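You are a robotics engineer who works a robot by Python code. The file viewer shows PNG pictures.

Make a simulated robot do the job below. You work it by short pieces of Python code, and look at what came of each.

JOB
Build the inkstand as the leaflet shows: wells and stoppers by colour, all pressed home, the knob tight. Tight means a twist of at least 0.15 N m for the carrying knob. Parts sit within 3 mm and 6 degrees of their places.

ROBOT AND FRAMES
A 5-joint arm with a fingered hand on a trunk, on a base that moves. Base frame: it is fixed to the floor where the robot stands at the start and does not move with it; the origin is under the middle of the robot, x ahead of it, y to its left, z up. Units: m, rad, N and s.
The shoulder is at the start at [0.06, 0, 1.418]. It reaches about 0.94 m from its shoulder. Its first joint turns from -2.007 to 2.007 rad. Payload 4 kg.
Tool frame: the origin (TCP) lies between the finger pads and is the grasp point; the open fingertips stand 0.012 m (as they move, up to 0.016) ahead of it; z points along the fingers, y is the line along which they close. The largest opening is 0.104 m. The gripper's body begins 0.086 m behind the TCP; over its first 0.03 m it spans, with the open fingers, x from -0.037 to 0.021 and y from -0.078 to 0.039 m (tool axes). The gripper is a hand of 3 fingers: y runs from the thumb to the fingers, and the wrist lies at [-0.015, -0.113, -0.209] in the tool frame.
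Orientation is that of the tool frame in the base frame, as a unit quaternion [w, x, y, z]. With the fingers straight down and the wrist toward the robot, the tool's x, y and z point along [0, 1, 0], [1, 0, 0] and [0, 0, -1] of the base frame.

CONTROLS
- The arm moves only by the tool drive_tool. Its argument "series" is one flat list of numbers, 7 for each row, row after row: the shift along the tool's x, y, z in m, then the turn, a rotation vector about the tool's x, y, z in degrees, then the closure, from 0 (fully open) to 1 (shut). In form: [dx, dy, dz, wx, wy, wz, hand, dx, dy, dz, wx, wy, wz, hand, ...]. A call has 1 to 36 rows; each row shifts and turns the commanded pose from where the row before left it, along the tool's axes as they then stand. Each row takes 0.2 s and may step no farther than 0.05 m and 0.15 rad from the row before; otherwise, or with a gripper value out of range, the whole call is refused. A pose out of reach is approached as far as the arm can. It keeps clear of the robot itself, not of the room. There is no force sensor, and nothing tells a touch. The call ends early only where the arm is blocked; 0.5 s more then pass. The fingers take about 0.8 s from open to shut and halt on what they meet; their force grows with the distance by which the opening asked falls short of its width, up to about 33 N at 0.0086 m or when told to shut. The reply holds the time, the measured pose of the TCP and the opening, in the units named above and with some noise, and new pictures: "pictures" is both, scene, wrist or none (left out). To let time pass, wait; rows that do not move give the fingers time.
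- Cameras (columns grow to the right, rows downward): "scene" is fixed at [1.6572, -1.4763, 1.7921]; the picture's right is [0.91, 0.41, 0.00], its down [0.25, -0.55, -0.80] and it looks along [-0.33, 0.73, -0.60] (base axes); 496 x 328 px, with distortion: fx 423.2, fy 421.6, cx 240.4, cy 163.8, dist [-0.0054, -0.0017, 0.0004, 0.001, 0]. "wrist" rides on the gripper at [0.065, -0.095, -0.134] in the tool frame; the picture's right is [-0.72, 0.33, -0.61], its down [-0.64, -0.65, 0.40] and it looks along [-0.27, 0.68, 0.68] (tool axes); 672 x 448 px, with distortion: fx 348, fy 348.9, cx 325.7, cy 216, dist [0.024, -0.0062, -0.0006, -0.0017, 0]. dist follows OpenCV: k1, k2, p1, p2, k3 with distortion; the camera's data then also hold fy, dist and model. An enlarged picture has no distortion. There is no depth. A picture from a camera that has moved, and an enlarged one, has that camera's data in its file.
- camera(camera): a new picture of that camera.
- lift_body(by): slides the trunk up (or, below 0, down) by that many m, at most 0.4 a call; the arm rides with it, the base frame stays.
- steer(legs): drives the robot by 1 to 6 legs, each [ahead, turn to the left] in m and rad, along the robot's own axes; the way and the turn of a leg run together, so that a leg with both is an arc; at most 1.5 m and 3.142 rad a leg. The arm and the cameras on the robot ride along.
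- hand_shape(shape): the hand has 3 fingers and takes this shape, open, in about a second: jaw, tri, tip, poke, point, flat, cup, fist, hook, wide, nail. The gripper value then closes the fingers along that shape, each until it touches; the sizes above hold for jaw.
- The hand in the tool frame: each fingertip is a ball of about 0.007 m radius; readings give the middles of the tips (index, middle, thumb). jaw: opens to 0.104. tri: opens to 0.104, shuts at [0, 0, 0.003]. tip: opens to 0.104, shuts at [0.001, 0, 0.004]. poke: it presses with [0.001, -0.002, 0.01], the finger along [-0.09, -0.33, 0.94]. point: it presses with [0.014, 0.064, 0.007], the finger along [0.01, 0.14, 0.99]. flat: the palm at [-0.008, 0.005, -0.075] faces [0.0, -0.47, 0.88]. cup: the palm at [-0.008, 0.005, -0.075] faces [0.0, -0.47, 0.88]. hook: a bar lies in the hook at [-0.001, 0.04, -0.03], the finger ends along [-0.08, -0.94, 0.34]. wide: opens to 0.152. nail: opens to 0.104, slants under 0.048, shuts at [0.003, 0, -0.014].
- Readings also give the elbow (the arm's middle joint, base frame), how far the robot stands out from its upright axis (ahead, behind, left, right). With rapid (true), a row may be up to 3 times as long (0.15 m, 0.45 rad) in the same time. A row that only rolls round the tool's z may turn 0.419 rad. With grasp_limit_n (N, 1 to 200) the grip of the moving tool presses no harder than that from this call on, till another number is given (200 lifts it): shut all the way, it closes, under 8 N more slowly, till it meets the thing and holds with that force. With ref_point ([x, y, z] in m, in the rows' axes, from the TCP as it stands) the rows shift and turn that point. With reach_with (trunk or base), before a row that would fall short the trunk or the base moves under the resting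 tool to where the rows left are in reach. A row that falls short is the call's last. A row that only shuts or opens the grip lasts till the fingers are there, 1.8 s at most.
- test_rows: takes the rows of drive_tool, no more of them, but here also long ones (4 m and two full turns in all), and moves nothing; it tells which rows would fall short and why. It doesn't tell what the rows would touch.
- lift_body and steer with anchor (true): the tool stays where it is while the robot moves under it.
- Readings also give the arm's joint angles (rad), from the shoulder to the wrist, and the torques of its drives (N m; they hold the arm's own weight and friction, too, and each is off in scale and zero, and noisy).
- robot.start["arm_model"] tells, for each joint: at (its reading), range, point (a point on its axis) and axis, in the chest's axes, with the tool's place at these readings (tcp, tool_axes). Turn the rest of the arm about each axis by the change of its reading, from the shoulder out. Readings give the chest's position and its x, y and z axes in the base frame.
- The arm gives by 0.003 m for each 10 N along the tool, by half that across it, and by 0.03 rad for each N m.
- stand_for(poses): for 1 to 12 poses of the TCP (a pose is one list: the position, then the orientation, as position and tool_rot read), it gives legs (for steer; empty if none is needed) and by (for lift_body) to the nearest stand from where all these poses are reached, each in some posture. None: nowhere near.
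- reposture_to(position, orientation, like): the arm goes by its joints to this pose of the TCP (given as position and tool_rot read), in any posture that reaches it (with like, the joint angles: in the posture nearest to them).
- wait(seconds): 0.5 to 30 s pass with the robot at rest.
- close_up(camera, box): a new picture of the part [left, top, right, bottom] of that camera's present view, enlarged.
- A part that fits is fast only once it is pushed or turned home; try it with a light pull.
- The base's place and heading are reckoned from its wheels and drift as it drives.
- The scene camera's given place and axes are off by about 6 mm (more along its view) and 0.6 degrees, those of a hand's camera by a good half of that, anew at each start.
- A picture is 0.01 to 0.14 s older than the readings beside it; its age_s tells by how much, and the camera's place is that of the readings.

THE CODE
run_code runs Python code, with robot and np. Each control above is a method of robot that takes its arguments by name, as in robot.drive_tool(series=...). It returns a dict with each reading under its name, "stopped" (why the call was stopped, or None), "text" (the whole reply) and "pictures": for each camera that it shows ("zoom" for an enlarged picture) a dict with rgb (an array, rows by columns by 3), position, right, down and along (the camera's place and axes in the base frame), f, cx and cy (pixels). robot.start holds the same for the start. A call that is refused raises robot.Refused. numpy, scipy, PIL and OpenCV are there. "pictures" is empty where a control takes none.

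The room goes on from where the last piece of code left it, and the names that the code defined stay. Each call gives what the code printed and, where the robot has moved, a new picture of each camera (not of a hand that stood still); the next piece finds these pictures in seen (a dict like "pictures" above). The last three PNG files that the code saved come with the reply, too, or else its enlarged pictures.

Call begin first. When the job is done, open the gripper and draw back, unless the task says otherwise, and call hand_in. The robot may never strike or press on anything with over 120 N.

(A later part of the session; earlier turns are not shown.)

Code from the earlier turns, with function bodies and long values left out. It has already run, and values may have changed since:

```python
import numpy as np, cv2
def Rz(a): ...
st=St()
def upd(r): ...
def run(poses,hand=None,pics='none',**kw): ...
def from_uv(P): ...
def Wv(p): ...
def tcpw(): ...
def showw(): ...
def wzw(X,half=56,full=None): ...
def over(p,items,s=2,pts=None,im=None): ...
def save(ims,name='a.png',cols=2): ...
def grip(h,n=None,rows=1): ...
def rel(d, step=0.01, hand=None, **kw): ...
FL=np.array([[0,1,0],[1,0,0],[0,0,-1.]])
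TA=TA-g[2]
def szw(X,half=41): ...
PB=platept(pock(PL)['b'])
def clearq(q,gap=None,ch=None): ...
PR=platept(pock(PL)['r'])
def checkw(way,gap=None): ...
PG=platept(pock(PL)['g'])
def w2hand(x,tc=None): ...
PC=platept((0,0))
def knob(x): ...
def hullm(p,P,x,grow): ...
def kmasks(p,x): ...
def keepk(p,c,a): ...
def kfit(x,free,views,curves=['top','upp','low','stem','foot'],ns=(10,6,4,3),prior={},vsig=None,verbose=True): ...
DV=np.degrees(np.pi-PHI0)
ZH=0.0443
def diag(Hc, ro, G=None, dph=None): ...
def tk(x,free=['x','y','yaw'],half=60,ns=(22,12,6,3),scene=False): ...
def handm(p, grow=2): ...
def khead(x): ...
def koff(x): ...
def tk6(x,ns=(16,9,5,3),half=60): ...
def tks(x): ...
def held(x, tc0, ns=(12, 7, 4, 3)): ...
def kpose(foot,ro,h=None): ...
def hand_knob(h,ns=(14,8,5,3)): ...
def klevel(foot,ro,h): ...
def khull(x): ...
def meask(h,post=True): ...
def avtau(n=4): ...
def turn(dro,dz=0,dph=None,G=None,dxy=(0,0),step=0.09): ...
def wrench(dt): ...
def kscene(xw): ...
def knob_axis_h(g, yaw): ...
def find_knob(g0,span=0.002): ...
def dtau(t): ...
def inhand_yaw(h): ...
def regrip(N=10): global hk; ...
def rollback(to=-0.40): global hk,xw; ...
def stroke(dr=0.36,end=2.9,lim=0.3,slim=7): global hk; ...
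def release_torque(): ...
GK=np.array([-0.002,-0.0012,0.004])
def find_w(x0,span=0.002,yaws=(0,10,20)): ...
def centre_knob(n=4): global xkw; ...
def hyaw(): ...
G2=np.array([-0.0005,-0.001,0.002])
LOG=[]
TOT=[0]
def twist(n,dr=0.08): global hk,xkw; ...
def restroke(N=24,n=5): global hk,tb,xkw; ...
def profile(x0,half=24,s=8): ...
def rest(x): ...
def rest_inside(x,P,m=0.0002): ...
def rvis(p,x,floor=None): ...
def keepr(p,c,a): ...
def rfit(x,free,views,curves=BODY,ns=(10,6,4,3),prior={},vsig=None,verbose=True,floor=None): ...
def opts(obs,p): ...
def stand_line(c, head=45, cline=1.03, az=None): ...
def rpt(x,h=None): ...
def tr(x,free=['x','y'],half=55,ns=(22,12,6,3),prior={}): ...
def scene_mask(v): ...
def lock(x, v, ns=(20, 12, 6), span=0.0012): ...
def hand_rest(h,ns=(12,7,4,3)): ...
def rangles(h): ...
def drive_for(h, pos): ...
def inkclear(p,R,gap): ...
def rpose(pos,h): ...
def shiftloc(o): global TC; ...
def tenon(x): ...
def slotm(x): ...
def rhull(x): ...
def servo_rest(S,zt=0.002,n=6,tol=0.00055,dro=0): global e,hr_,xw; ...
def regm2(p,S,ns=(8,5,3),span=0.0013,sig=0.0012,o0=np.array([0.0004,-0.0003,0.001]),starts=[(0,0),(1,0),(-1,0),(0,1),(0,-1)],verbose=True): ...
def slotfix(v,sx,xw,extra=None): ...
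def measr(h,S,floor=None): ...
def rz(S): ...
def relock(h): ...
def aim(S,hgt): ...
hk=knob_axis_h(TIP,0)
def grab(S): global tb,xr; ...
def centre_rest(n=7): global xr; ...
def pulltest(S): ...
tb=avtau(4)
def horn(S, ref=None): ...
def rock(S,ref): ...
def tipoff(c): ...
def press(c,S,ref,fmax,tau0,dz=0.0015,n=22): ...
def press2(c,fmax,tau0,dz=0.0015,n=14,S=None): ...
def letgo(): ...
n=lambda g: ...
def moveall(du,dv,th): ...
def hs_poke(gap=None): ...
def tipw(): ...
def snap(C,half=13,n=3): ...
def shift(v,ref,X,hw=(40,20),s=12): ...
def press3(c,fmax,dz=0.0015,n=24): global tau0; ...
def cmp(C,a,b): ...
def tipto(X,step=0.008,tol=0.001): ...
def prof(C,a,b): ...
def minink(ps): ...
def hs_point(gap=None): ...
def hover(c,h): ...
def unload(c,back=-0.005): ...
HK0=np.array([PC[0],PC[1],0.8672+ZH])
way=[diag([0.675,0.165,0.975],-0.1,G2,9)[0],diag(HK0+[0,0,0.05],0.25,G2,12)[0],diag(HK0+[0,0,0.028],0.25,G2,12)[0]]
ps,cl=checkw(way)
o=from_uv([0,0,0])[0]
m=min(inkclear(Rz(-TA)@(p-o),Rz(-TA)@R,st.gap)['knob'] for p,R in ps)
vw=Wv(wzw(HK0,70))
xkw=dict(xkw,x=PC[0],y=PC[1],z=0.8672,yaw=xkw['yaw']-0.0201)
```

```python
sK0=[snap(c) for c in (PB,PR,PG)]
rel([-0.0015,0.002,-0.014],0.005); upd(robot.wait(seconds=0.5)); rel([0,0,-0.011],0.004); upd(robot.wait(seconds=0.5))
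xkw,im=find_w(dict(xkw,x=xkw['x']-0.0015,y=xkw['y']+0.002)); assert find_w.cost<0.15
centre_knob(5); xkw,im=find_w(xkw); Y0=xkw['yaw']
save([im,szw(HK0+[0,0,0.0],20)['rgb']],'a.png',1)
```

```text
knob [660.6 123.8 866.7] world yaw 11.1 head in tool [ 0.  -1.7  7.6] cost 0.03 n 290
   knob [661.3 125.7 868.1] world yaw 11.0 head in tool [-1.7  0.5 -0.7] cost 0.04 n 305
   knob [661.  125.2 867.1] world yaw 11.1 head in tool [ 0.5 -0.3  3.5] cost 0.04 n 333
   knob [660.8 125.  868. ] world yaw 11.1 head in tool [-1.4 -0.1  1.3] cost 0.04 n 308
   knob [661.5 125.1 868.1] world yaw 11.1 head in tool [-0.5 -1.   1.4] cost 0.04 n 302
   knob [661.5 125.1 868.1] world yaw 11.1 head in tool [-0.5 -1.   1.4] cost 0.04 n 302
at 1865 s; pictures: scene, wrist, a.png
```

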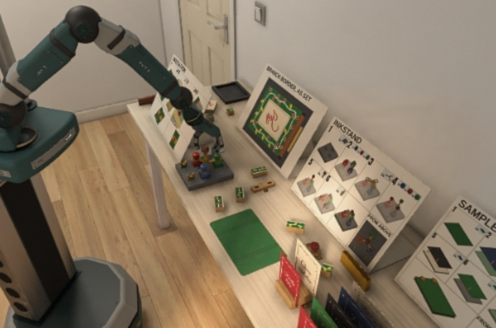

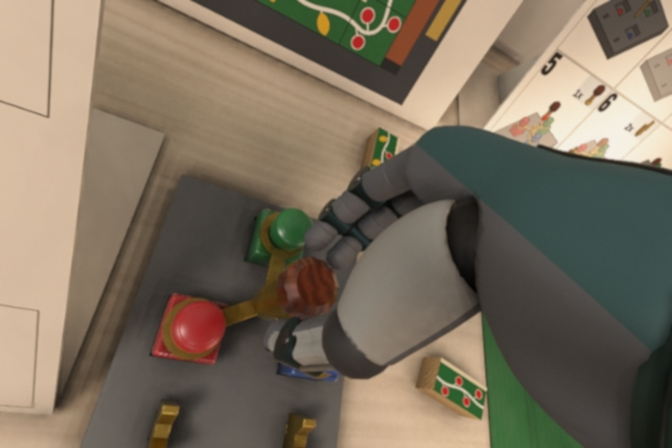

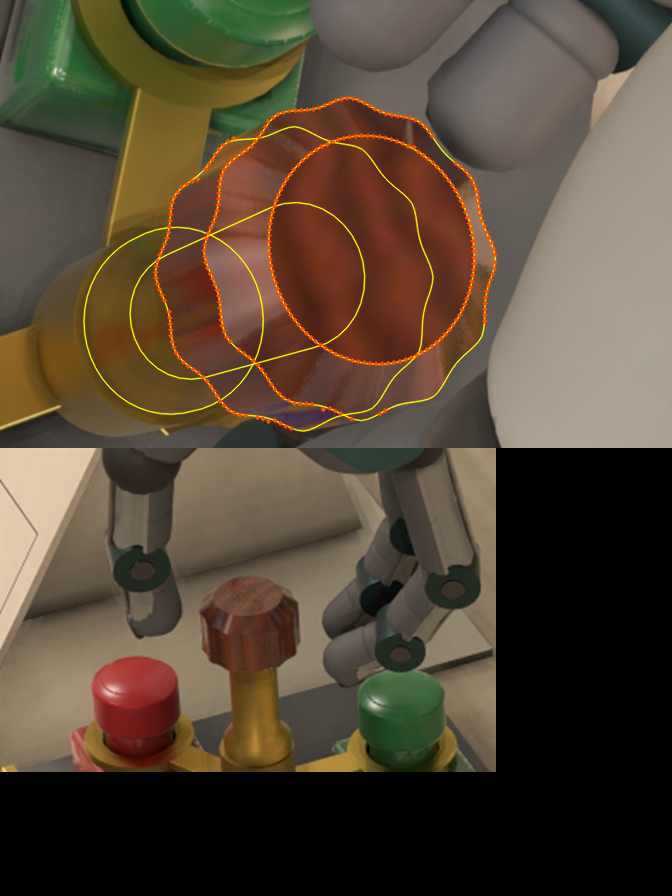

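```python
TOT[0]=0.0; LOG0=list(LOG); LOG.clear()
def twist2(n,dr,stop=None):
    global xkw,hk
    G=find_w.g.copy(); w=wrench(avtau(3)-tb); im=None
    for i in range(n):
        y0=xkw['yaw']; h0=hyaw(); turn(dr,float(np.clip(w[2]*0.0001,-0.0005,0.0005)),None,G,np.clip(w[:2]*0.00015,-0.001,0.001)); upd(robot.wait(seconds=0.5)); d=avtau(6)-tb
        try: xkw,im=find_w(dict(xkw,yaw=y0-0.5*dr),yaws=(0,5,-5,12,-12))
        except Exception: print('lost sight'); grip(0.58); return None
        hk=w2hand(xkw); dk=(np.degrees(xkw['yaw']-y0)+15+5*np.sign(dr))%30-15-5*np.sign(dr); w=wrench(d); TOT[0]+=dk; LOG.append((TOT[0],dk,*w,*d))
        print('roll %.2f hand %.1f knob %.1f (sum %.1f)'%(st.q[4],hyaw()-h0,dk,TOT[0]),'tau5 %.2f'%d[4],'F',w[:3].round(1),'Mz %.2f corr %.2f'%(w[5],w[5]+0.013*w[0]),st.gap)
        if find_w.g[0]<-0.0042 or find_w.g[0]>0.002 or np.linalg.norm(w[:3])>11 or st.r['stopped'] or (stop and stop(TOT[0],w)): break
    return im
def take(N=24):
    global xkw,tb,hk
    tb=avtau(8); grip(0.70,N); grip(1.0,N); upd(robot.wait(seconds=0.8)); xkw,im=find_w(xkw); hk=w2hand(xkw); print(st.gap,wrench(avtau(3)-tb).round(2))
G2_old=G2.copy(); G2=np.array([-0.002,-0.001,0.002]); centre_knob(3)
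take(); im=twist2(7,-0.08)
save([im,szw(HK0+[0,0,0.0],20)['rgb']],'a.png',1)
```

```text
knob [660.4 125.  866.8] world yaw 11.1 head in tool [-0.6 -3.   3.1] cost 0.03 n 279
   knob [661.7 124.2 867.5] world yaw 11.1 head in tool [-4.8 -0.1  2.7] cost 0.03 n 242
   knob [661.2 124.7 867.2] world yaw 11.1 head in tool [-0.1 -0.4  1.4] cost 0.04 n 319
   knob [661.1 124.7 867.3] world yaw 11.3 head in tool [-1.2 -0.2  1.3] cost 0.03 n 120
0.0219 [-1.33 -0.73 -1.01  0.07 -0.01 -0.05]
   knob [661.3 124.4 867.5] world yaw 11.7 head in tool [-1.2 -0.4  1.2] cost 0.03 n 115
roll 0.17 hand 3.8 knob 0.4 (sum 0.4) tau5 -0.13 F [-4.4 -0.7 -2.1] Mz -0.03 corr -0.09 0.0213
   knob [661.6 123.3 868. ] world yaw 13.8 head in tool [-3.1 -1.7  0.8] cost 0.04 n 110
roll 0.09 hand 4.0 knob 2.1 (sum 2.5) tau5 -0.27 F [-5.1 -1.1  0.6] Mz -0.13 corr -0.20 0.022
   knob [659.2 125.1 867. ] world yaw 25.0 head in tool [ 0.8 -0.5  1. ] cost 0.05 n 145
roll 0.01 hand 3.9 knob 11.2 (sum 13.7) tau5 -0.24 F [-4.5  0.2 -1.9] Mz -0.11 corr -0.17 0.0217
   knob [659.5 124.5 866.5] world yaw 28.8 head in tool [ 0.4 -0.9  1.5] cost 0.03 n 122
roll -0.07 hand 4.2 knob 3.8 (sum 17.5) tau5 -0.05 F [ 3.8 -1.5  0.4] Mz -0.23 corr -0.18 0.0216
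   knob [661.5 124.6 867.3] world yaw 28.3 head in tool [-2.  -0.7  0.9] cost 0.03 n 115
roll -0.15 hand 4.1 knob -0.5 (sum 17.0) tau5 -0.00 F [ 3.5 -1.  -0.1] Mz -0.16 corr -0.11 0.021
   knob [661.8 125.5 867.8] world yaw 28.5 head in tool [-2.3  0.3  0.3] cost 0.03 n 108
roll -0.23 hand 4.1 knob 0.1 (sum 17.2) tau5 -0.08 F [-0.5  0.2  0.3] Mz -0.07 corr -0.08 0.021
   knob [660.7 125.  867.3] world yaw 28.5 head in tool [-1.2 -0.1  0.3] cost 0.03 n 110
roll -0.31 hand 3.8 knob 0.0 (sum 17.2) tau5 -0.20 F [-4.   2.5  1.6] Mz -0.03 corr -0.08 0.021
at 1894 s; pictures: scene, wrist, a.png
```

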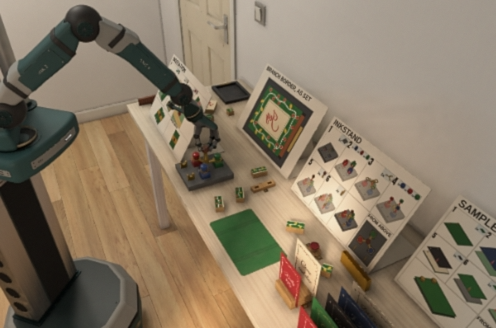

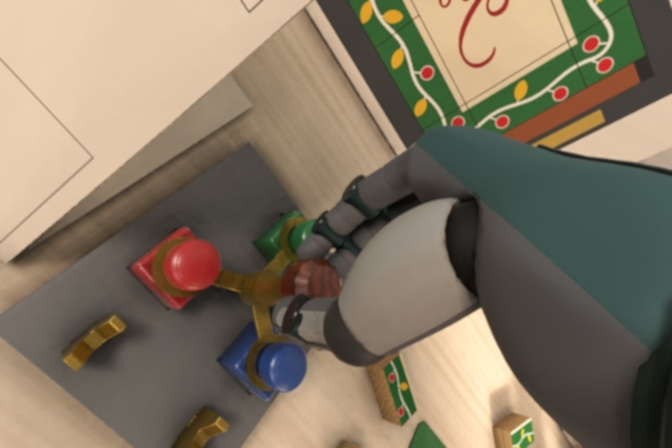

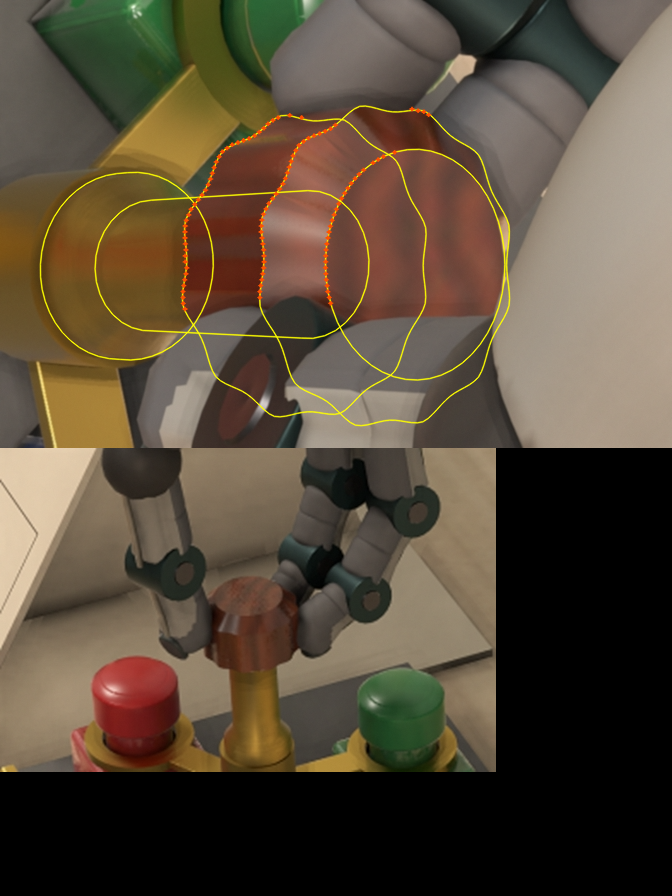

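```python
def restroke2(r0,n,dr,N=24,stop=None):
    global xkw
    grip(0.6); upd(robot.wait(seconds=0.5)); y0=xkw['yaw']; xkw,im=find_w(xkw); G=find_w.g.copy()
    turn(r0-st.q[4],0,12,G); upd(robot.wait(seconds=0.5)); xkw,im=find_w(xkw); centre_knob(5); take(N)
    TOT[0]+=(np.degrees(xkw['yaw']-y0)+15)%30-15
    return twist2(n,dr,stop)
im=restroke2(0.25,5,-0.08)
save([im,szw(HK0+[0,0,0.0],20)['rgb']],'a.png',1)
```

```text
knob [660.2 125.3 867.6] world yaw 28.5 head in tool [-1.7  0.1  0. ] cost 0.04 n 281
   knob [659.6 125.1 866.7] world yaw 28.4 head in tool [-1.5 -0.8  1.3] cost 0.04 n 297
   knob [660.7 125.1 867.4] world yaw 28.2 head in tool [-2.7 -1.   0.3] cost 0.04 n 106
0.0187 [-2.29  3.13 -1.13 -0.03  0.01  0.08]
   knob [662.  125.7 867.4] world yaw 28.5 head in tool [-3.7 -0.1  0.1] cost 0.04 n 108
roll 0.17 hand 3.7 knob 0.3 (sum 17.2) tau5 -0.11 F [-2.3  0.4 -3. ] Mz -0.06 corr -0.09 0.0185
   knob [660.4 123.6 867.3] world yaw 29.3 head in tool [-2.6 -2.4  0.8] cost 0.04 n 102
roll 0.09 hand 4.2 knob 0.8 (sum 18.0) tau5 -0.23 F [-2.2  3.7 -0.5] Mz -0.09 corr -0.12 0.0173
   knob [661.2 124.6 867.4] world yaw 6.5 head in tool [-4.4 -0.3  0.1] cost 0.04 n 113
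roll 0.01 hand 3.8 knob 7.2 (sum 25.2) tau5 -0.13 F [-0.4 -0.3  0. ] Mz -0.13 corr -0.13 0.0178
at 1914 s; pictures: scene, wrist, a.png
```

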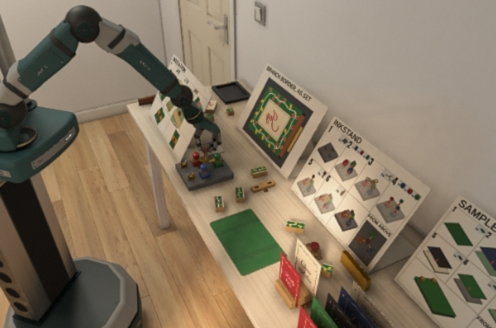

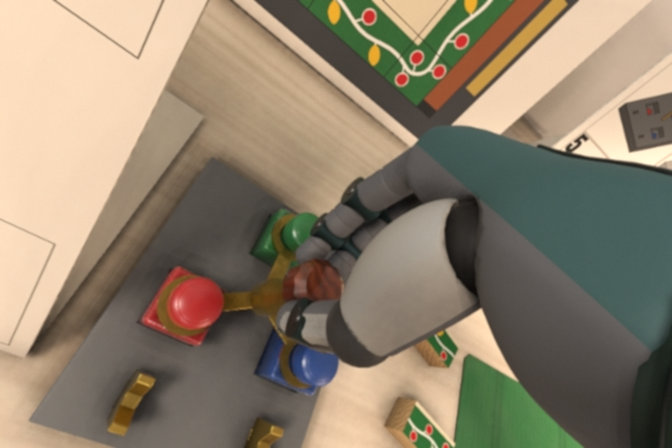

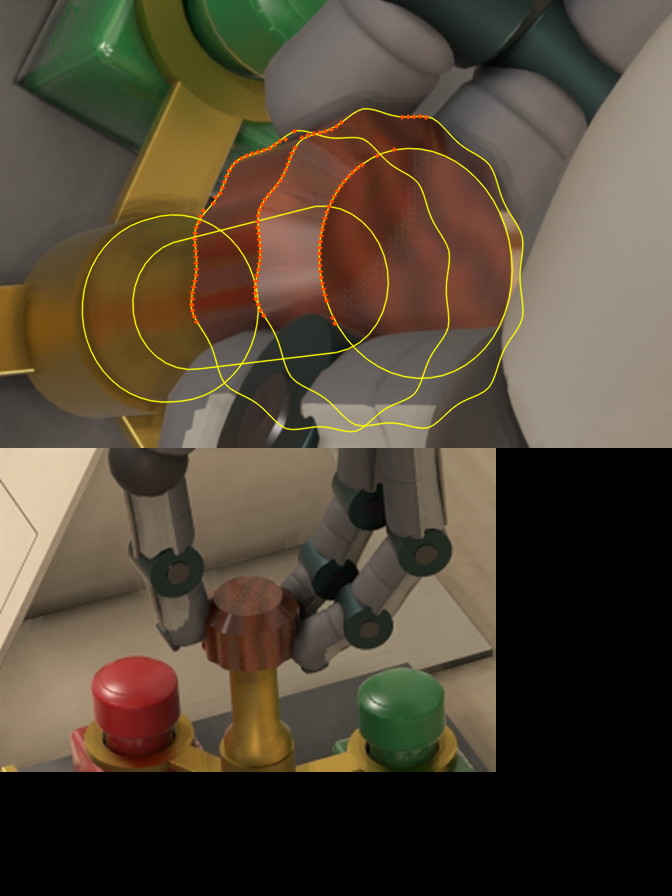

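```python
G2=np.array([-0.001,-0.001,0.0035])
im=restroke2(0.25,6,-0.08,stop=lambda t,w:t>40)
save([im,szw(HK0+[0,0,0.0],20)['rgb']],'a.png',1)
```

```text
knob [661.4 124.1 867.4] world yaw 6.4 head in tool [-5.4 -1.2  0.6] cost 0.03 n 232
   knob [661.3 124.2 867.8] world yaw 6.5 head in tool [-3.  -1.5  0.7] cost 0.04 n 264
   knob [661.  125.1 869. ] world yaw 6.5 head in tool [-2.   0.   2.8] cost 0.03 n 292
   knob [659.7 126.4 868.9] world yaw 12.0 head in tool [0.5 0.3 4.4] cost 0.15 n 102
Traceback (most recent call last):
  File "code271", line 3, in <module>
    im=restroke2(0.25,6,-0.08,stop=lambda t,w:t>40)
  File "code270", line 5, in restroke2
    turn(r0-st.q[4],0,12,G); upd(robot.wait(seconds=0.5)); xkw,im=find_w(xkw); centre_knob(5); take(N)
                                                                               ~~~~~~~~~~~^^^
  File "code179", line 7, in centre_knob
    rel(w*(1 if it==0 else 0.7),0.005); upd(robot.wait(seconds=0.5)); xkw,im=find_w(xkw); assert find_w.cost<0.15
                                                                                                 ^^^^^^^^^^^^^^^^
AssertionError
at 1920 s; pictures: scene, wrist, 4028_zoom.png, 4031_zoom.png, 4034_zoom.png
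```

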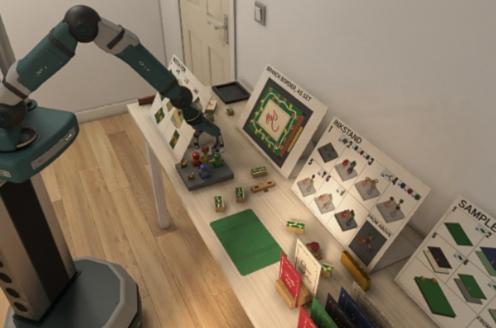

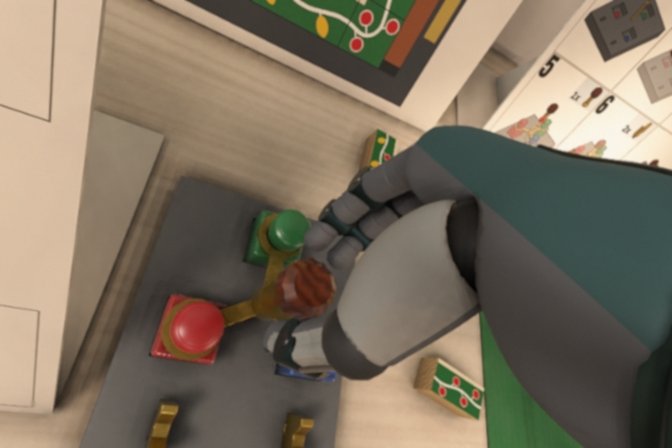

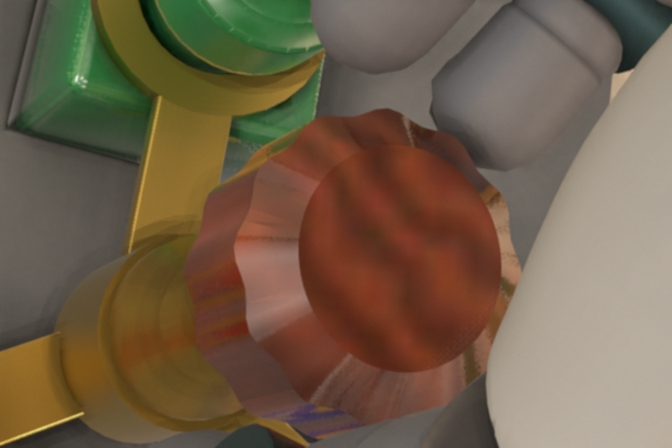

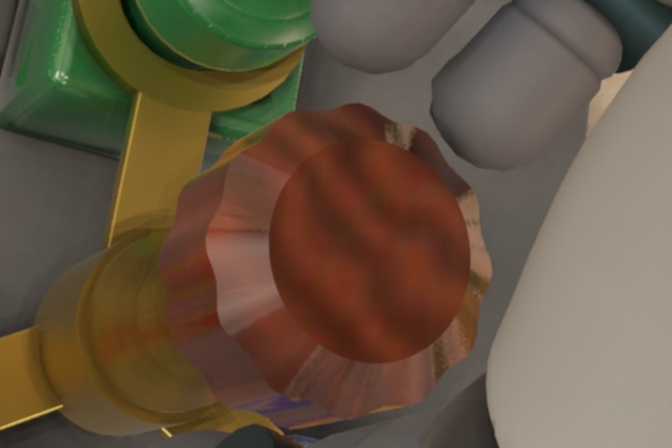

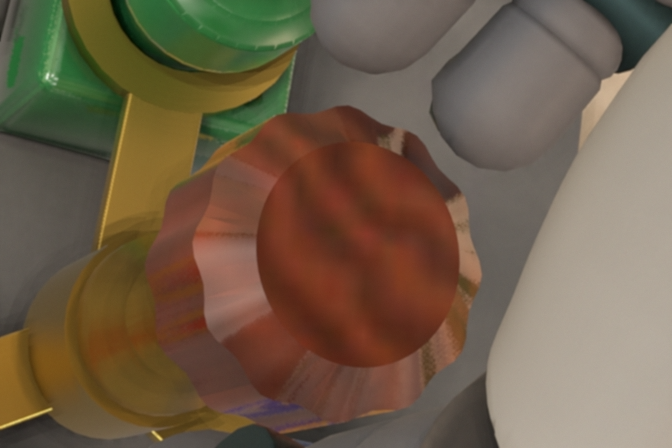

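```python
_find_w=find_w
def find_w(x0,span=0.002,yaws=(0,10,20)):
    best=None
    for dx,dy in ((0,0),(0.001,-0.001),(-0.001,0.001),(0.001,0.001),(-0.001,-0.001)):
        x,im=_find_w(dict(x0,x=x0['x']+dx,y=x0['y']+dy,z=0.8675),span,yaws)
        if best is None or find_w.cost<best[0]: best=(find_w.cost,find_w.g,x,im)
        if best[0]<0.08: break
    find_w.cost,find_w.g=best[:2]; return best[2:]
yb=Y0+np.radians(25.4)
xkw,im=find_w(dict(xkw,x=0.661,y=0.125,yaw=yb)); centre_knob(5); take(24)
TOT[0]=np.degrees(xkw['yaw']-Y0); TOT[0]=25.4+(TOT[0]-25.4+15)%30-15; print(TOT)
im=twist2(6,-0.08,lambda t,w:t>40)
save([im,szw(HK0+[0,0,0.0],20)['rgb']],'a.png',1)
```

```text
knob [661.7 124.2 866.5] world yaw 6.4 head in tool [-2.5 -0.6  6.7] cost 0.03 n 283
   knob [661.9 124.1 867.3] world yaw 6.5 head in tool [-1.  -0.3  1.2] cost 0.04 n 313
   knob [660.5 124.  866.7] world yaw 6.4 head in tool [-0.2 -3.1  4.1] cost 0.03 n 283
   knob [661.8 124.6 866.5] world yaw 6.3 head in tool [-1.2 -0.8  3.1] cost 0.04 n 297
   knob [661.8 125.4 868.3] world yaw 6.6 head in tool [ 0.5 -0.5  1.5] cost 0.04 n 158
0.0188 [ 0.44  0.4  -0.6   0.02 -0.   -0.03]
[np.float64(25.47001675575745)]
   knob [661.2 124.7 867.3] world yaw 6.8 head in tool [ 0.1 -1.   1.7] cost 0.03 n 156
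roll 0.17 hand 3.6 knob 0.2 (sum 25.6) tau5 -0.08 F [-1.2  1.2 -0.5] Mz -0.02 corr -0.04 0.0175
   knob [660.6 123.9 866.9] world yaw 7.8 head in tool [ 0.3 -1.6  2.4] cost 0.03 n 144
roll 0.09 hand 4.2 knob 1.0 (sum 26.6) tau5 -0.20 F [-2.2  4.3 -0.7] Mz -0.04 corr -0.07 0.0172
   knob [661.9 124.4 867. ] world yaw 16.1 head in tool [-2.6 -0.1  2.4] cost 0.03 n 123
roll 0.01 hand 4.1 knob 8.3 (sum 34.9) tau5 -0.12 F [-1.4 -0.6 -0.2] Mz -0.09 corr -0.11 0.0173
   knob [660.7 125.  868.1] world yaw 20.0 head in tool [-1.6 -0.3  1.4] cost 0.03 n 135
roll -0.07 hand 3.8 knob 3.9 (sum 38.8) tau5 -0.08 F [ 1.4 -1.5 -0.9] Mz -0.17 corr -0.15 0.0172
   knob [660.9 124.8 868.2] world yaw 23.4 head in tool [-1.6 -0.5  1.5] cost 0.05 n 139
roll -0.15 hand 4.2 knob 3.4 (sum 42.2) tau5 -0.12 F [ 0.3 -1.1 -0.4] Mz -0.16 corr -0.15 0.0172
at 1943 s; pictures: scene, wrist, a.png
```

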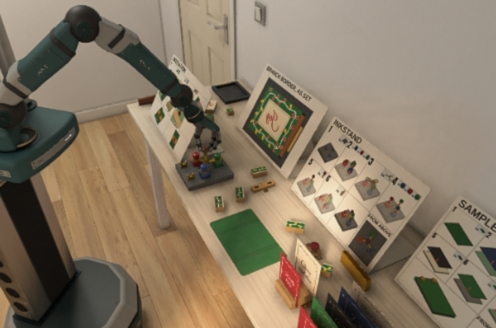

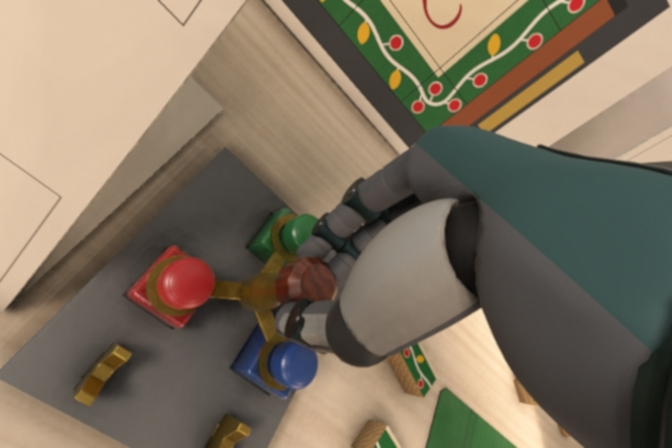

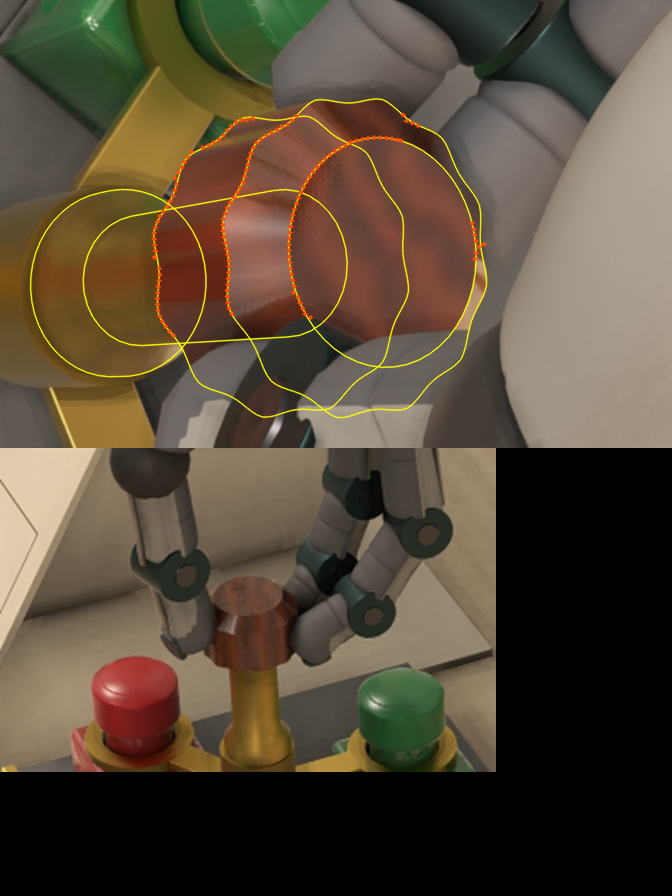

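```python
grip(0.6); upd(robot.wait(seconds=0.5)); y0=xkw['yaw']; xkw,im=find_w(xkw); TOT[0]+=(np.degrees(xkw['yaw']-y0)+15)%30-15; print(TOT)
for ro in (-0.4,0,0.5,1.0,1.5,2.0):
    wy,R,q=diag(khead(xkw),ro,GK,DV); print(ro,q.round(2),inkclear(wy[0],R,0.04),inkclear(wy[0],R,0.022)['stop'],np.round(clearq(q,0.04),3))
G=find_w.g.copy()
for d in (20,28,DV):
    turn(0.1,0,d,G); upd(robot.wait(seconds=0.5))
xkw,im=find_w(xkw); G2=GK.copy(); centre_knob(4); xkw,im=find_w(xkw); showw()
save([im,szw(HK0+[0,0,0.0],20)['rgb']],'a.png',1)
```

```text
knob [661.4 124.6 867.6] world yaw 23.2 head in tool [-1.3 -0.7  1.9] cost 0.04 n 277
[np.float64(42.040168690810916)]
-0.4 [-0.64  1.03  1.18  0.94 -0.4 ] {'stop': 12.3, 'ring': 34.3, 'knob': 0.7, 'well': 38.3, 'plate': 61.3} 17.7 [ 0.055 32.     0.083]
0 [-0.62  1.02  1.19  0.93  0.  ] {'stop': 12.3, 'ring': 34.3, 'knob': 0.8, 'well': 38.3, 'plate': 61.3} 17.7 [ 0.042 49.     0.083]
0.5 [-0.59  0.99  1.26  0.9   0.5 ] {'stop': 13.1, 'ring': 34.4, 'knob': 1.1, 'well': 38.3, 'plate': 61.3} 18.4 [ 0.032 49.     0.083]
1.0 [-0.57  0.94  1.36  0.84  1.  ] {'stop': 17.5, 'ring': 36.1, 'knob': 1.3, 'well': 39.0, 'plate': 61.3} 21.9 [ 0.056 49.     0.083]
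1.5 [-0.57  0.88  1.46  0.79  1.5 ] {'stop': 12.3, 'ring': 34.3, 'knob': 1.4, 'well': 38.3, 'plate': 61.3} 17.8 [0.064 0.    0.083]
2.0 [-0.59  0.84  1.55  0.75  2.  ] {'stop': 12.3, 'ring': 34.3, 'knob': 1.3, 'well': 38.3, 'plate': 61.3} 17.9 [0.069 0.    0.083]
   knob [660.8 125.3 866.6] world yaw 23.1 head in tool [ 0.  -0.7  3.2] cost 0.03 n 317
   knob [662.1 125.4 867.4] world yaw 23.2 head in tool [-2.9 -0.6  1.7] cost 0.03 n 257
   knob [662.2 125.  868.5] world yaw 23.1 head in tool [-3.  -3.1  2.9] cost 0.04 n 233
   knob [661.  125.3 867.7] world yaw 23.2 head in tool [ 0.1 -2.4  6.6] cost 0.03 n 284
   knob [660.7 125.1 867.6] world yaw 23.1 head in tool [-1.4 -0.5  4.4] cost 0.03 n 294
   knob [660.7 125.1 867.6] world yaw 23.1 head in tool [-1.4 -0.5  4.4] cost 0.03 n 295
tcp [0.6603 0.1284 0.9152] yaw_y 72.48 z [-0.1808 -0.5738 -0.7988] q [-0.607  1.012  1.208  0.922  0.147] gap 0.0429 tau [  0.07 -23.09  -8.78  -0.14   0.06] chest z 1.1859
at 1953 s; pictures: scene, wrist, a.png
```

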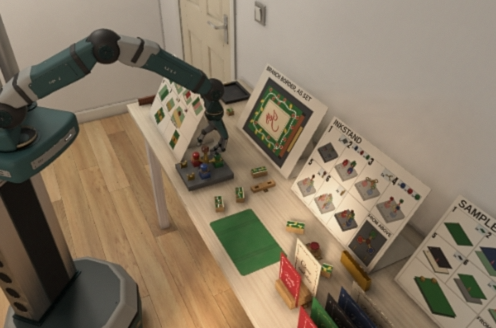

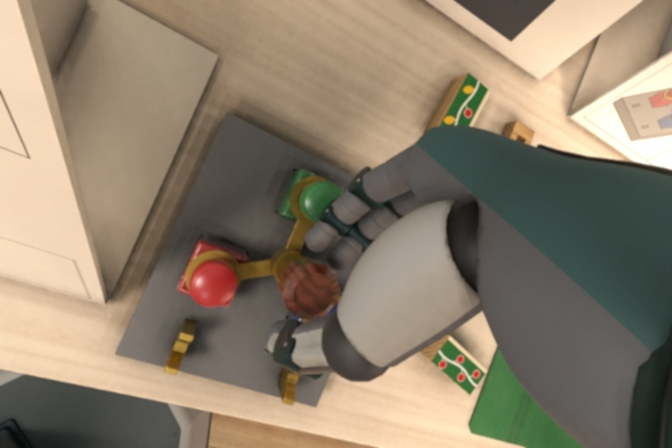

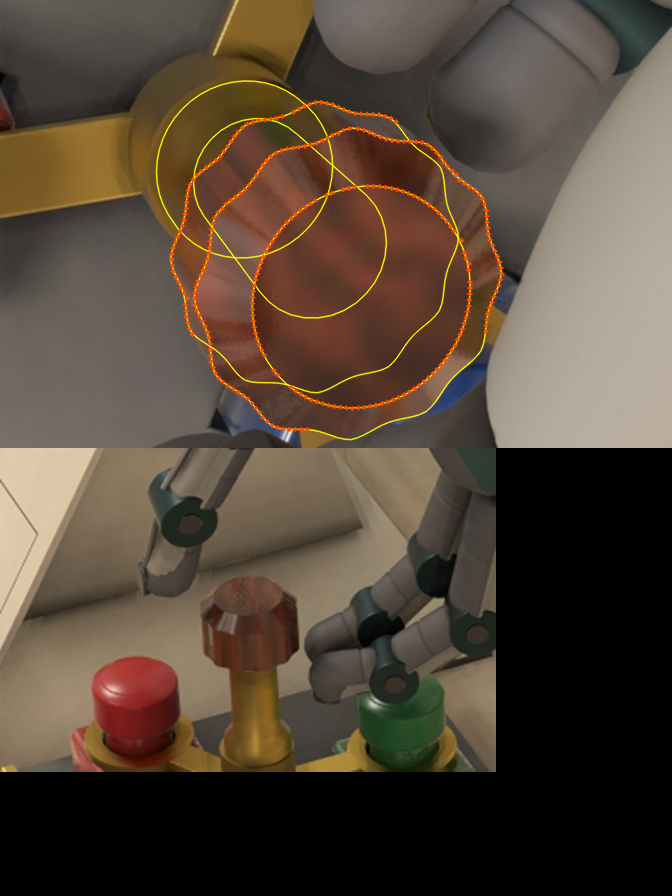

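```python
G=find_w.g.copy(); Z=[]
for dr in [-0.1]*5+[0.1]*14+[-0.1]*9:
    turn(dr,0,DV,G); upd(robot.wait(seconds=0.5)); t=avtau(4); Z.append(np.r_[np.sign(dr),st.q[4],t])
Z=np.array(Z); print(Z.round(2))
xkw,im=find_w(xkw)
save([im],'a.png',1)
```

```text
[[ -1.     0.05   0.02 -23.21  -9.06  -0.13   0.  ]
 [ -1.    -0.05  -0.14 -23.12  -8.91  -0.13   0.02]
 [ -1.    -0.15  -0.01 -23.21  -9.04  -0.11   0.04]
 [ -1.    -0.25  -0.12 -23.09  -8.96  -0.11   0.01]
 [ -1.    -0.35   0.09 -23.28  -8.97  -0.09   0.02]
 [  1.    -0.25  -0.08 -23.23  -8.78  -0.08  -0.  ]
 [  1.    -0.15  -0.   -23.44  -8.89  -0.08  -0.  ]
 [  1.    -0.05   0.27 -23.3   -8.91  -0.12  -0.02]
 [  1.     0.04   0.07 -23.21  -8.88  -0.11  -0.03]
 [  1.     0.14   0.1  -22.97  -8.99  -0.17   0.04]
 [  1.     0.25  -0.06 -23.01  -8.96  -0.15   0.05]
 [  1.     0.35  -0.06 -22.9   -8.8   -0.14   0.01]
 [  1.     0.45  -0.21 -22.88  -8.67  -0.2    0.03]
 [  1.     0.55   0.15 -22.72  -8.82  -0.16  -0.01]
 [  1.     0.65  -0.16 -22.58  -8.73  -0.18  -0.  ]
 [  1.     0.74   0.2  -22.55  -8.6   -0.18  -0.02]
 [  1.     0.85   0.2  -22.5   -8.62  -0.16   0.01]
 [  1.     0.95   0.06 -22.08  -8.84  -0.21  -0.04]
 [  1.     1.05  -0.01 -21.93  -8.6   -0.19   0.02]
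 [ -1.     0.95   0.07 -22.17  -8.59  -0.18  -0.01]
 [ -1.     0.85   0.01 -22.34  -8.46  -0.18   0.02]
 [ -1.     0.75   0.1  -22.62  -8.51  -0.2    0.04]
 [ -1.     0.65  -0.11 -22.35  -8.54  -0.18   0.01]
 [ -1.     0.55   0.08 -22.81  -8.67  -0.11   0.01]
 [ -1.     0.45   0.16 -22.66  -8.89  -0.15   0.02]
 [ -1.     0.35   0.09 -22.86  -8.5   -0.16   0.03]
 [ -1.     0.25   0.27 -23.04  -8.84  -0.13   0.01]
 [ -1.     0.15   0.09 -23.08  -8.81  -0.11   0.02]]
   knob [660.9 124.2 868.1] world yaw 23.3 head in tool [-0.9 -1.2  3.1] cost 0.04 n 272
at 2013 s; pictures: scene, wrist, a.png
```

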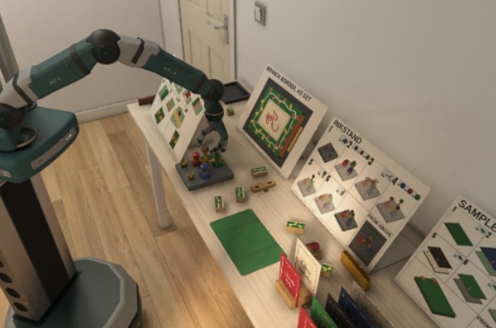

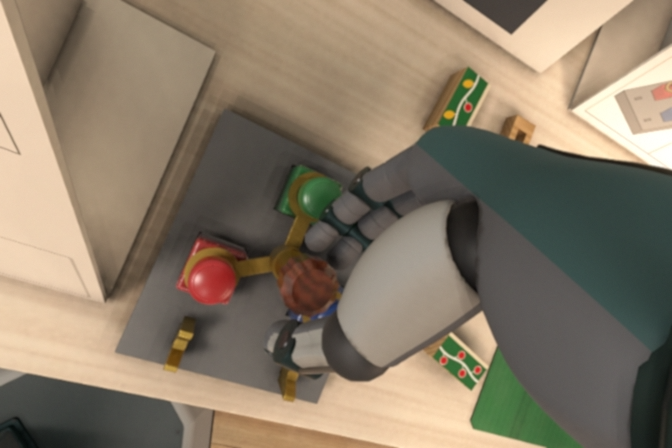

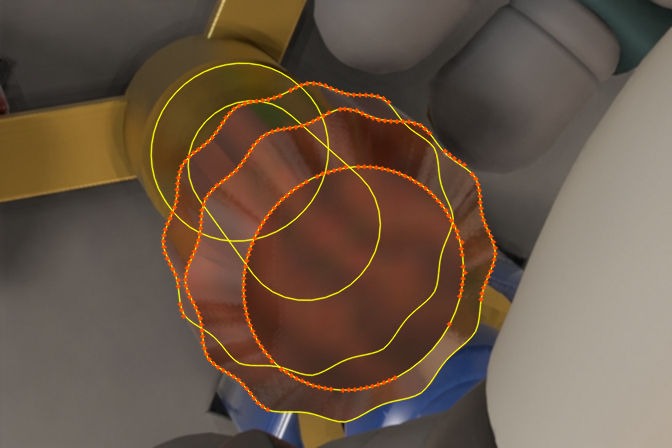

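```python
ZP=[np.polyfit(Z[:,1],Z[:,2+i],2 if i in(1,2,3) else 0) for i in range(5)]
zero=lambda:np.array([np.polyval(c,st.q[4]) for c in ZP])
LOGV=[]
def twistV(n,dr,stop=None,m=8):
    global xkw,hk
    G=find_w.g.copy(); w=wrench(avtau(3)-zero()); im=None
    for i in range(n):
        y0=xkw['yaw']; h0=hyaw(); turn(dr,float(np.clip(w[2]*0.0001,-0.0005,0.0005)),DV,G,np.clip(w[:2]*0.00015,-0.001,0.001)); upd(robot.wait(seconds=0.5)); d=avtau(m)-zero()
        try: xkw,im=find_w(dict(xkw,yaw=y0-0.6*dr),yaws=(0,5,-5,12,-12))
        except Exception: print('lost sight'); grip(0.58); return None
        hk=w2hand(xkw); dk=(np.degrees(xkw['yaw']-y0)+15+5*np.sign(dr))%30-15-5*np.sign(dr); w=wrench(d); TOT[0]+=dk; LOGV.append((TOT[0],dk,*w,*d))
        print('roll %.2f hand %.1f knob %.1f (sum %.1f)'%(st.q[4],hyaw()-h0,dk,TOT[0]),'tau5 %.2f'%d[4],'F',w[:3].round(1),'Mz %.2f'%w[5],st.gap)
        if find_w.g[0]<-0.0055 or find_w.g[0]>0.003 or np.linalg.norm(w[:3])>11 or st.r['stopped'] or (stop and stop(TOT[0],w)): break
    return im
y0=Y0+np.radians(TOT[0]); centre_knob(3); take(14); TOT[0]+=(np.degrees(xkw['yaw']-y0)+15)%30-15; print(TOT)
im=twistV(5,-0.1)
save([im,szw(HK0+[0,0,0.0],20)['rgb']],'a.png',1)
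```

```text
knob [660.9 124.2 868.1] world yaw 23.3 head in tool [-1.  -1.   2.8] cost 0.03 n 147
0.0244 [ 0.23 -1.03 -1.86  0.01 -0.   -0.01]
[np.float64(42.14767302470234)]
   knob [661.2 125.4 868.1] world yaw 24.6 head in tool [ 0.5 -0.9  2. ] cost 0.03 n 151
roll 0.06 hand 5.7 knob 1.3 (sum 43.5) tau5 -0.00 F [ 3.6 -1.7 -2.4] Mz -0.16 0.0231
   knob [661.  126.1 867.7] world yaw 0.7 head in tool [0.8 0.  1.5] cost 0.03 n 158
roll -0.04 hand 6.1 knob 6.1 (sum 49.6) tau5 -0.13 F [-0.8  2.3 -3.7] Mz -0.06 0.0242
   knob [661.  124.3 866.1] world yaw 9.2 head in tool [-0.2 -0.3  4.6] cost 0.03 n 154
roll -0.15 hand 6.5 knob 8.5 (sum 58.1) tau5 -0.13 F [-0.7  3.2 -4. ] Mz -0.05 0.0242
   knob [661.5 125.7 867.2] world yaw 14.8 head in tool [-0.5 -0.3  3.2] cost 0.03 n 151
roll -0.24 hand 5.9 knob 5.6 (sum 63.7) tau5 -0.07 F [-0.6  0.  -2.9] Mz -0.05 0.0243
   knob [661.6 124.8 868.6] world yaw 20.4 head in tool [-0.4 -1.9  2.4] cost 0.03 n 145
roll -0.35 hand 6.1 knob 5.6 (sum 69.3) tau5 0.01 F [ 2.4  1.  -3. ] Mz -0.08 0.0243
at 2037 s; pictures: scene, wrist, a.png
```

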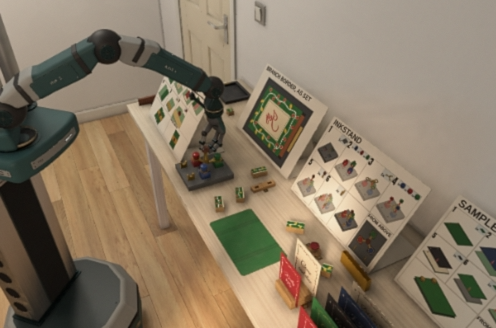

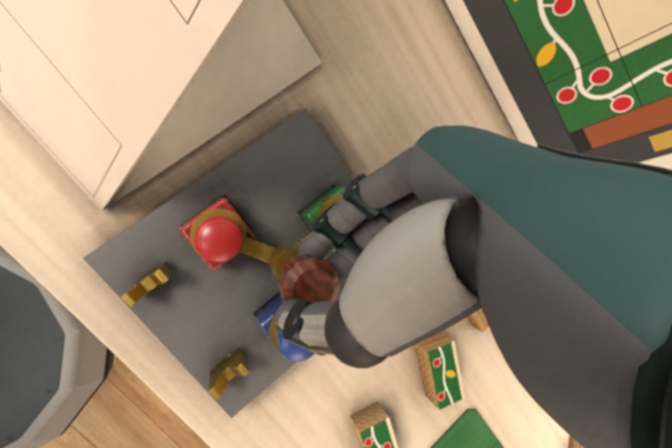

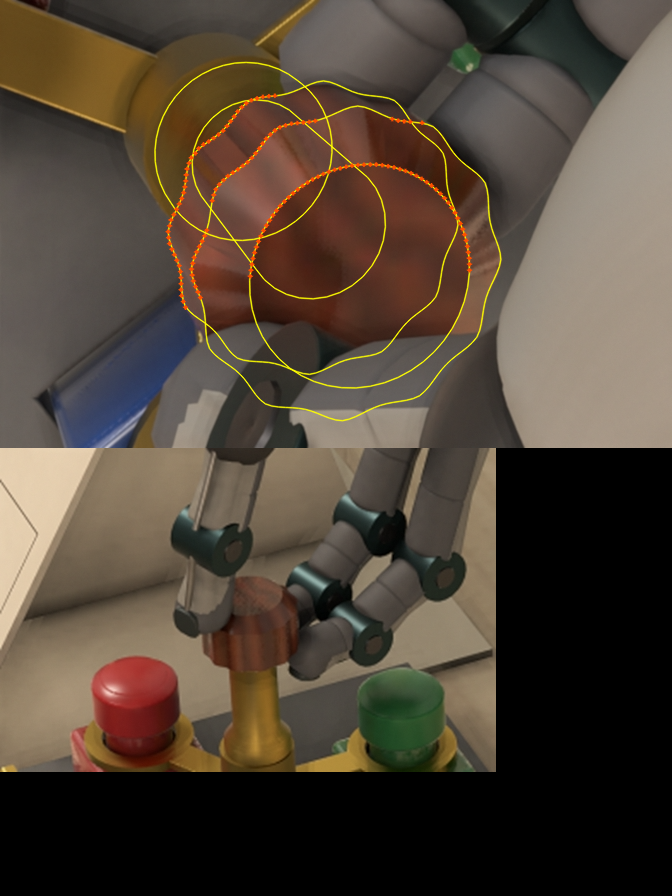

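```python
grip(1.0,18); upd(robot.wait(seconds=0.5)); xkw,im=find_w(xkw)
im=twistV(14,0.1)
save([im,szw(HK0+[0,0,0.0],20)['rgb']],'a.png',1)
```

```text
knob [661.7 124.9 868.6] world yaw 20.4 head in tool [-0.7 -1.9  2.4] cost 0.03 n 144
   knob [661. 125. 867.] world yaw 18.0 head in tool [-0.3 -0.6  3.4] cost 0.03 n 152
roll -0.26 hand -5.4 knob -2.4 (sum 66.8) tau5 -0.05 F [-4.2  1.3 -3.1] Mz 0.13 0.0241
   knob [660.4 125.6 867.3] world yaw 12.3 head in tool [ 0.  -0.5  2.6] cost 0.03 n 159
roll -0.15 hand -6.1 knob -5.7 (sum 61.2) tau5 0.03 F [-1.2  1.3 -2.8] Mz 0.10 0.0241
   knob [661.  124.7 868.3] world yaw 5.7 head in tool [-1.5 -1.3  0.6] cost 0.03 n 143
roll -0.05 hand -6.5 knob -6.6 (sum 54.5) tau5 0.01 F [-3.4  0.9 -0.4] Mz 0.15 0.0237
   knob [661.4 125.6 867.2] world yaw 0.7 head in tool [-2.1 -0.2  0.7] cost 0.03 n 155
roll 0.05 hand -5.8 knob -5.0 (sum 49.5) tau5 0.11 F [ 0.4 -0.8  3.3] Mz 0.08 0.0238
   knob [660.8 124.5 867.5] world yaw 25.7 head in tool [-0.4 -2.1  1.9] cost 0.03 n 155
roll 0.15 hand -6.3 knob -5.0 (sum 44.5) tau5 0.07 F [-1.4 -0.3  1.3] Mz 0.10 0.0223
   knob [661.8 126.8 867.6] world yaw 21.6 head in tool [-0.7 -0.1  0.2] cost 0.03 n 151
roll 0.25 hand -5.8 knob -4.1 (sum 40.4) tau5 0.09 F [-1.5 -0.8  0.3] Mz 0.11 0.0224
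   knob [662.  125.3 866.9] world yaw 15.6 head in tool [-1.5 -0.3  1.4] cost 0.03 n 141
roll 0.34 hand -6.1 knob -6.0 (sum 34.4) tau5 0.12 F [-0.6 -0.3  0.4] Mz 0.13 0.0224
   knob [661.2 126.2 867.1] world yaw 10.6 head in tool [-0.2 -0.1  0.9] cost 0.04 n 144
roll 0.44 hand -5.7 knob -4.9 (sum 29.5) tau5 0.13 F [-0.8 -0.2  0.4] Mz 0.14 0.0227
   knob [659.7 126.6 867.4] world yaw 4.5 head in tool [ 1.2 -1.   1.8] cost 0.03 n 150
roll 0.55 hand -6.3 knob -6.1 (sum 23.4) tau5 0.16 F [-1.5  0.   0.4] Mz 0.19 0.0227
   knob [662.4 124.7 867.5] world yaw 29.2 head in tool [-2.2 -0.6  1. ] cost 0.03 n 134
roll 0.64 hand -5.7 knob -5.3 (sum 18.0) tau5 0.17 F [-3.3  0.7  0.9] Mz 0.24 0.0231
   knob [660.9 126.  866.9] world yaw 25.4 head in tool [-0.4  0.1  1.5] cost 0.03 n 145
roll 0.74 hand -5.9 knob -3.8 (sum 14.2) tau5 0.13 F [0.9 2.8 0.6] Mz 0.23 0.0223
   knob [661.  126.2 868. ] world yaw 20.1 head in tool [-0.2 -0.6  0.4] cost 0.04 n 144
roll 0.85 hand -6.1 knob -5.2 (sum 9.0) tau5 0.21 F [-2.2  0.1  0.9] Mz 0.22 0.0223
   knob [660.9 125.4 867.6] world yaw 15.7 head in tool [-0.4  0.7  2. ] cost 0.04 n 141
roll 0.94 hand -5.5 knob -4.5 (sum 4.5) tau5 0.20 F [-0.6  1.5 -3.1] Mz 0.26 0.0222
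   knob [660.7 124.7 867.7] world yaw 13.6 head in tool [-4.3 -0.7  0.1] cost 0.03 n 111
roll 1.05 hand -6.3 knob -2.1 (sum 2.4) tau5 -0.04 F [-4.   4.9 -4.5] Mz 0.15 0.0231
at 2088 s; pictures: scene, wrist, a.png
```

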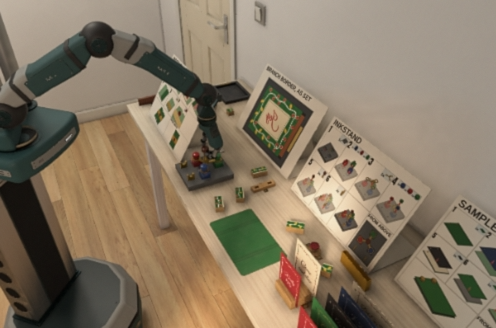

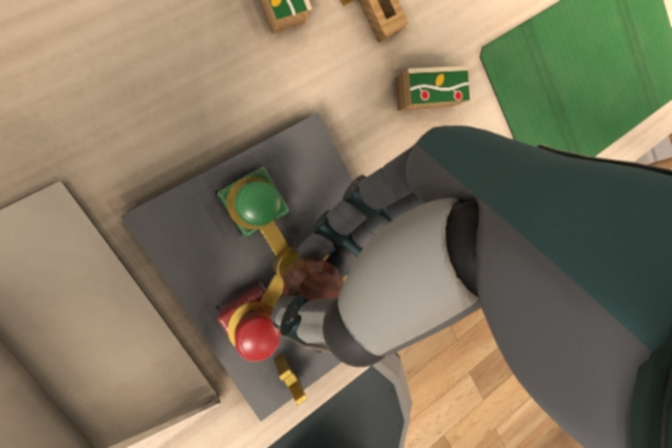

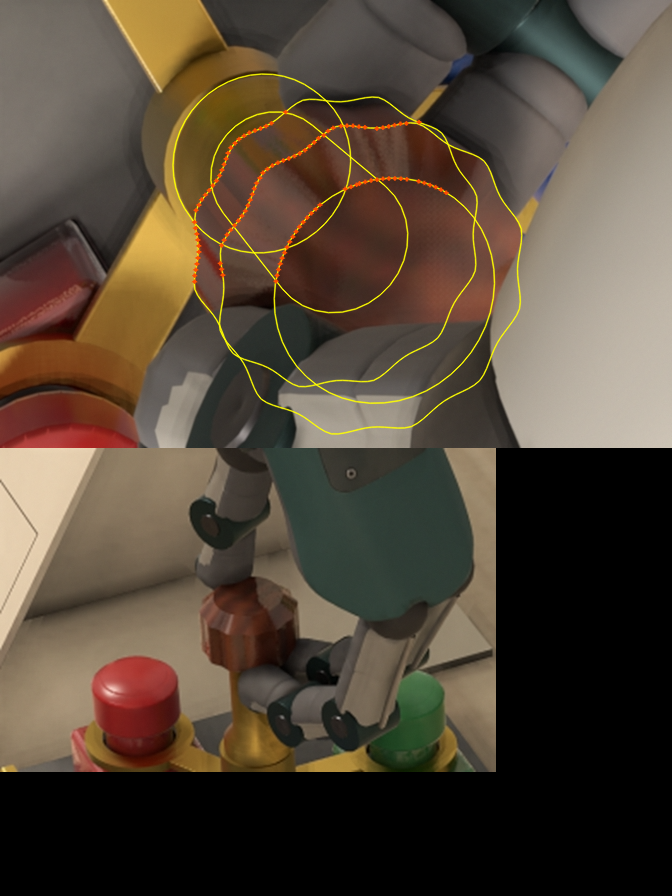

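```python
grip(0.6); upd(robot.wait(seconds=0.5)); y0=xkw['yaw']; xkw,im=find_w(xkw); 
G2=np.array([-0.0005,-0.0012,0.003]); centre_knob(3); G=find_w.g.copy()
turn(0.1-st.q[4],0,DV,G); upd(robot.wait(seconds=0.5)); xkw,im=find_w(xkw); centre_knob(5); take(22)
TOT[0]+=(np.degrees(xkw['yaw']-y0)+15)%30-15; print(TOT)
im=twistV(5,0.08,lambda t,w:t<-6 or find_w.g[0]<-0.0038)
save([im,szw(HK0+[0,0,0.0],20)['rgb']],'a.png',1)
```

```text
knob [660.1 124.8 868.2] world yaw 13.6 head in tool [-1.5 -2.3  1.1] cost 0.05 n 228
   knob [661.5 125.1 867.2] world yaw 13.7 head in tool [ 0.4 -0.2  3.1] cost 0.05 n 297
   knob [661.6 126.1 867.5] world yaw 13.6 head in tool [-0.4 -0.5  2.7] cost 0.04 n 281
   knob [661.1 126.1 867.2] world yaw 13.6 head in tool [ 0.7 -0.3  3.4] cost 0.04 n 333
   knob [660.1 125.7 866.9] world yaw 13.7 head in tool [-0.  -1.7  4.3] cost 0.04 n 297
   knob [660.5 126.  868.1] world yaw 13.6 head in tool [-1.9 -2.2  1.9] cost 0.04 n 244
   knob [661.6 125.7 866.8] world yaw 13.7 head in tool [-0.4  0.9  3.7] cost 0.04 n 330
   knob [660.9 124.8 867.1] world yaw 13.7 head in tool [-0.  -2.3  3.6] cost 0.03 n 286
   knob [661.4 127.3 868.4] world yaw 13.6 head in tool [-0.1 -1.4 -0.9] cost 0.03 n 292
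   knob [661.7 124.8 867.9] world yaw 13.6 head in tool [-2.1 -1.5  1. ] cost 0.03 n 144
0.0197 [-2.4  -3.56  0.18 -0.01  0.   -0.02]
[np.float64(2.479192540062442)]
   knob [661.6 126.4 867. ] world yaw 13.6 head in tool [-1.8  0.7  0.8] cost 0.03 n 154
roll 0.18 hand -4.8 knob -0.0 (sum 2.4) tau5 0.02 F [-2.7 -0.3 -2.4] Mz 0.09 0.0195
   knob [661.8 125.7 867.7] world yaw 13.1 head in tool [-2.1  0.2  0.2] cost 0.04 n 141
roll 0.25 hand -4.5 knob -0.5 (sum 1.9) tau5 0.20 F [-0.  -1.8 -2.4] Mz 0.15 0.0193
   knob [662.4 125.2 867.1] world yaw 11.3 head in tool [-2.7  0.4  0.7] cost 0.03 n 131
roll 0.33 hand -4.7 knob -1.8 (sum 0.1) tau5 0.21 F [-5.1 -1.2 -2.7] Mz 0.30 0.0193
   knob [662.1 126.3 867.7] world yaw 7.3 head in tool [-2.3  0.8 -0.5] cost 0.04 n 126
roll 0.41 hand -5.3 knob -4.0 (sum -3.8) tau5 0.21 F [-1.3  0.1 -3.1] Mz 0.24 0.0194
   knob [661.1 126.2 867.4] world yaw 5.9 head in tool [-1.4  0.4  0.1] cost 0.04 n 139
roll 0.49 hand -4.6 knob -1.5 (sum -5.3) tau5 0.22 F [-5.4 -1.4 -1.9] Mz 0.28 0.0193
at 2123 s; pictures: scene, wrist, a.png
```

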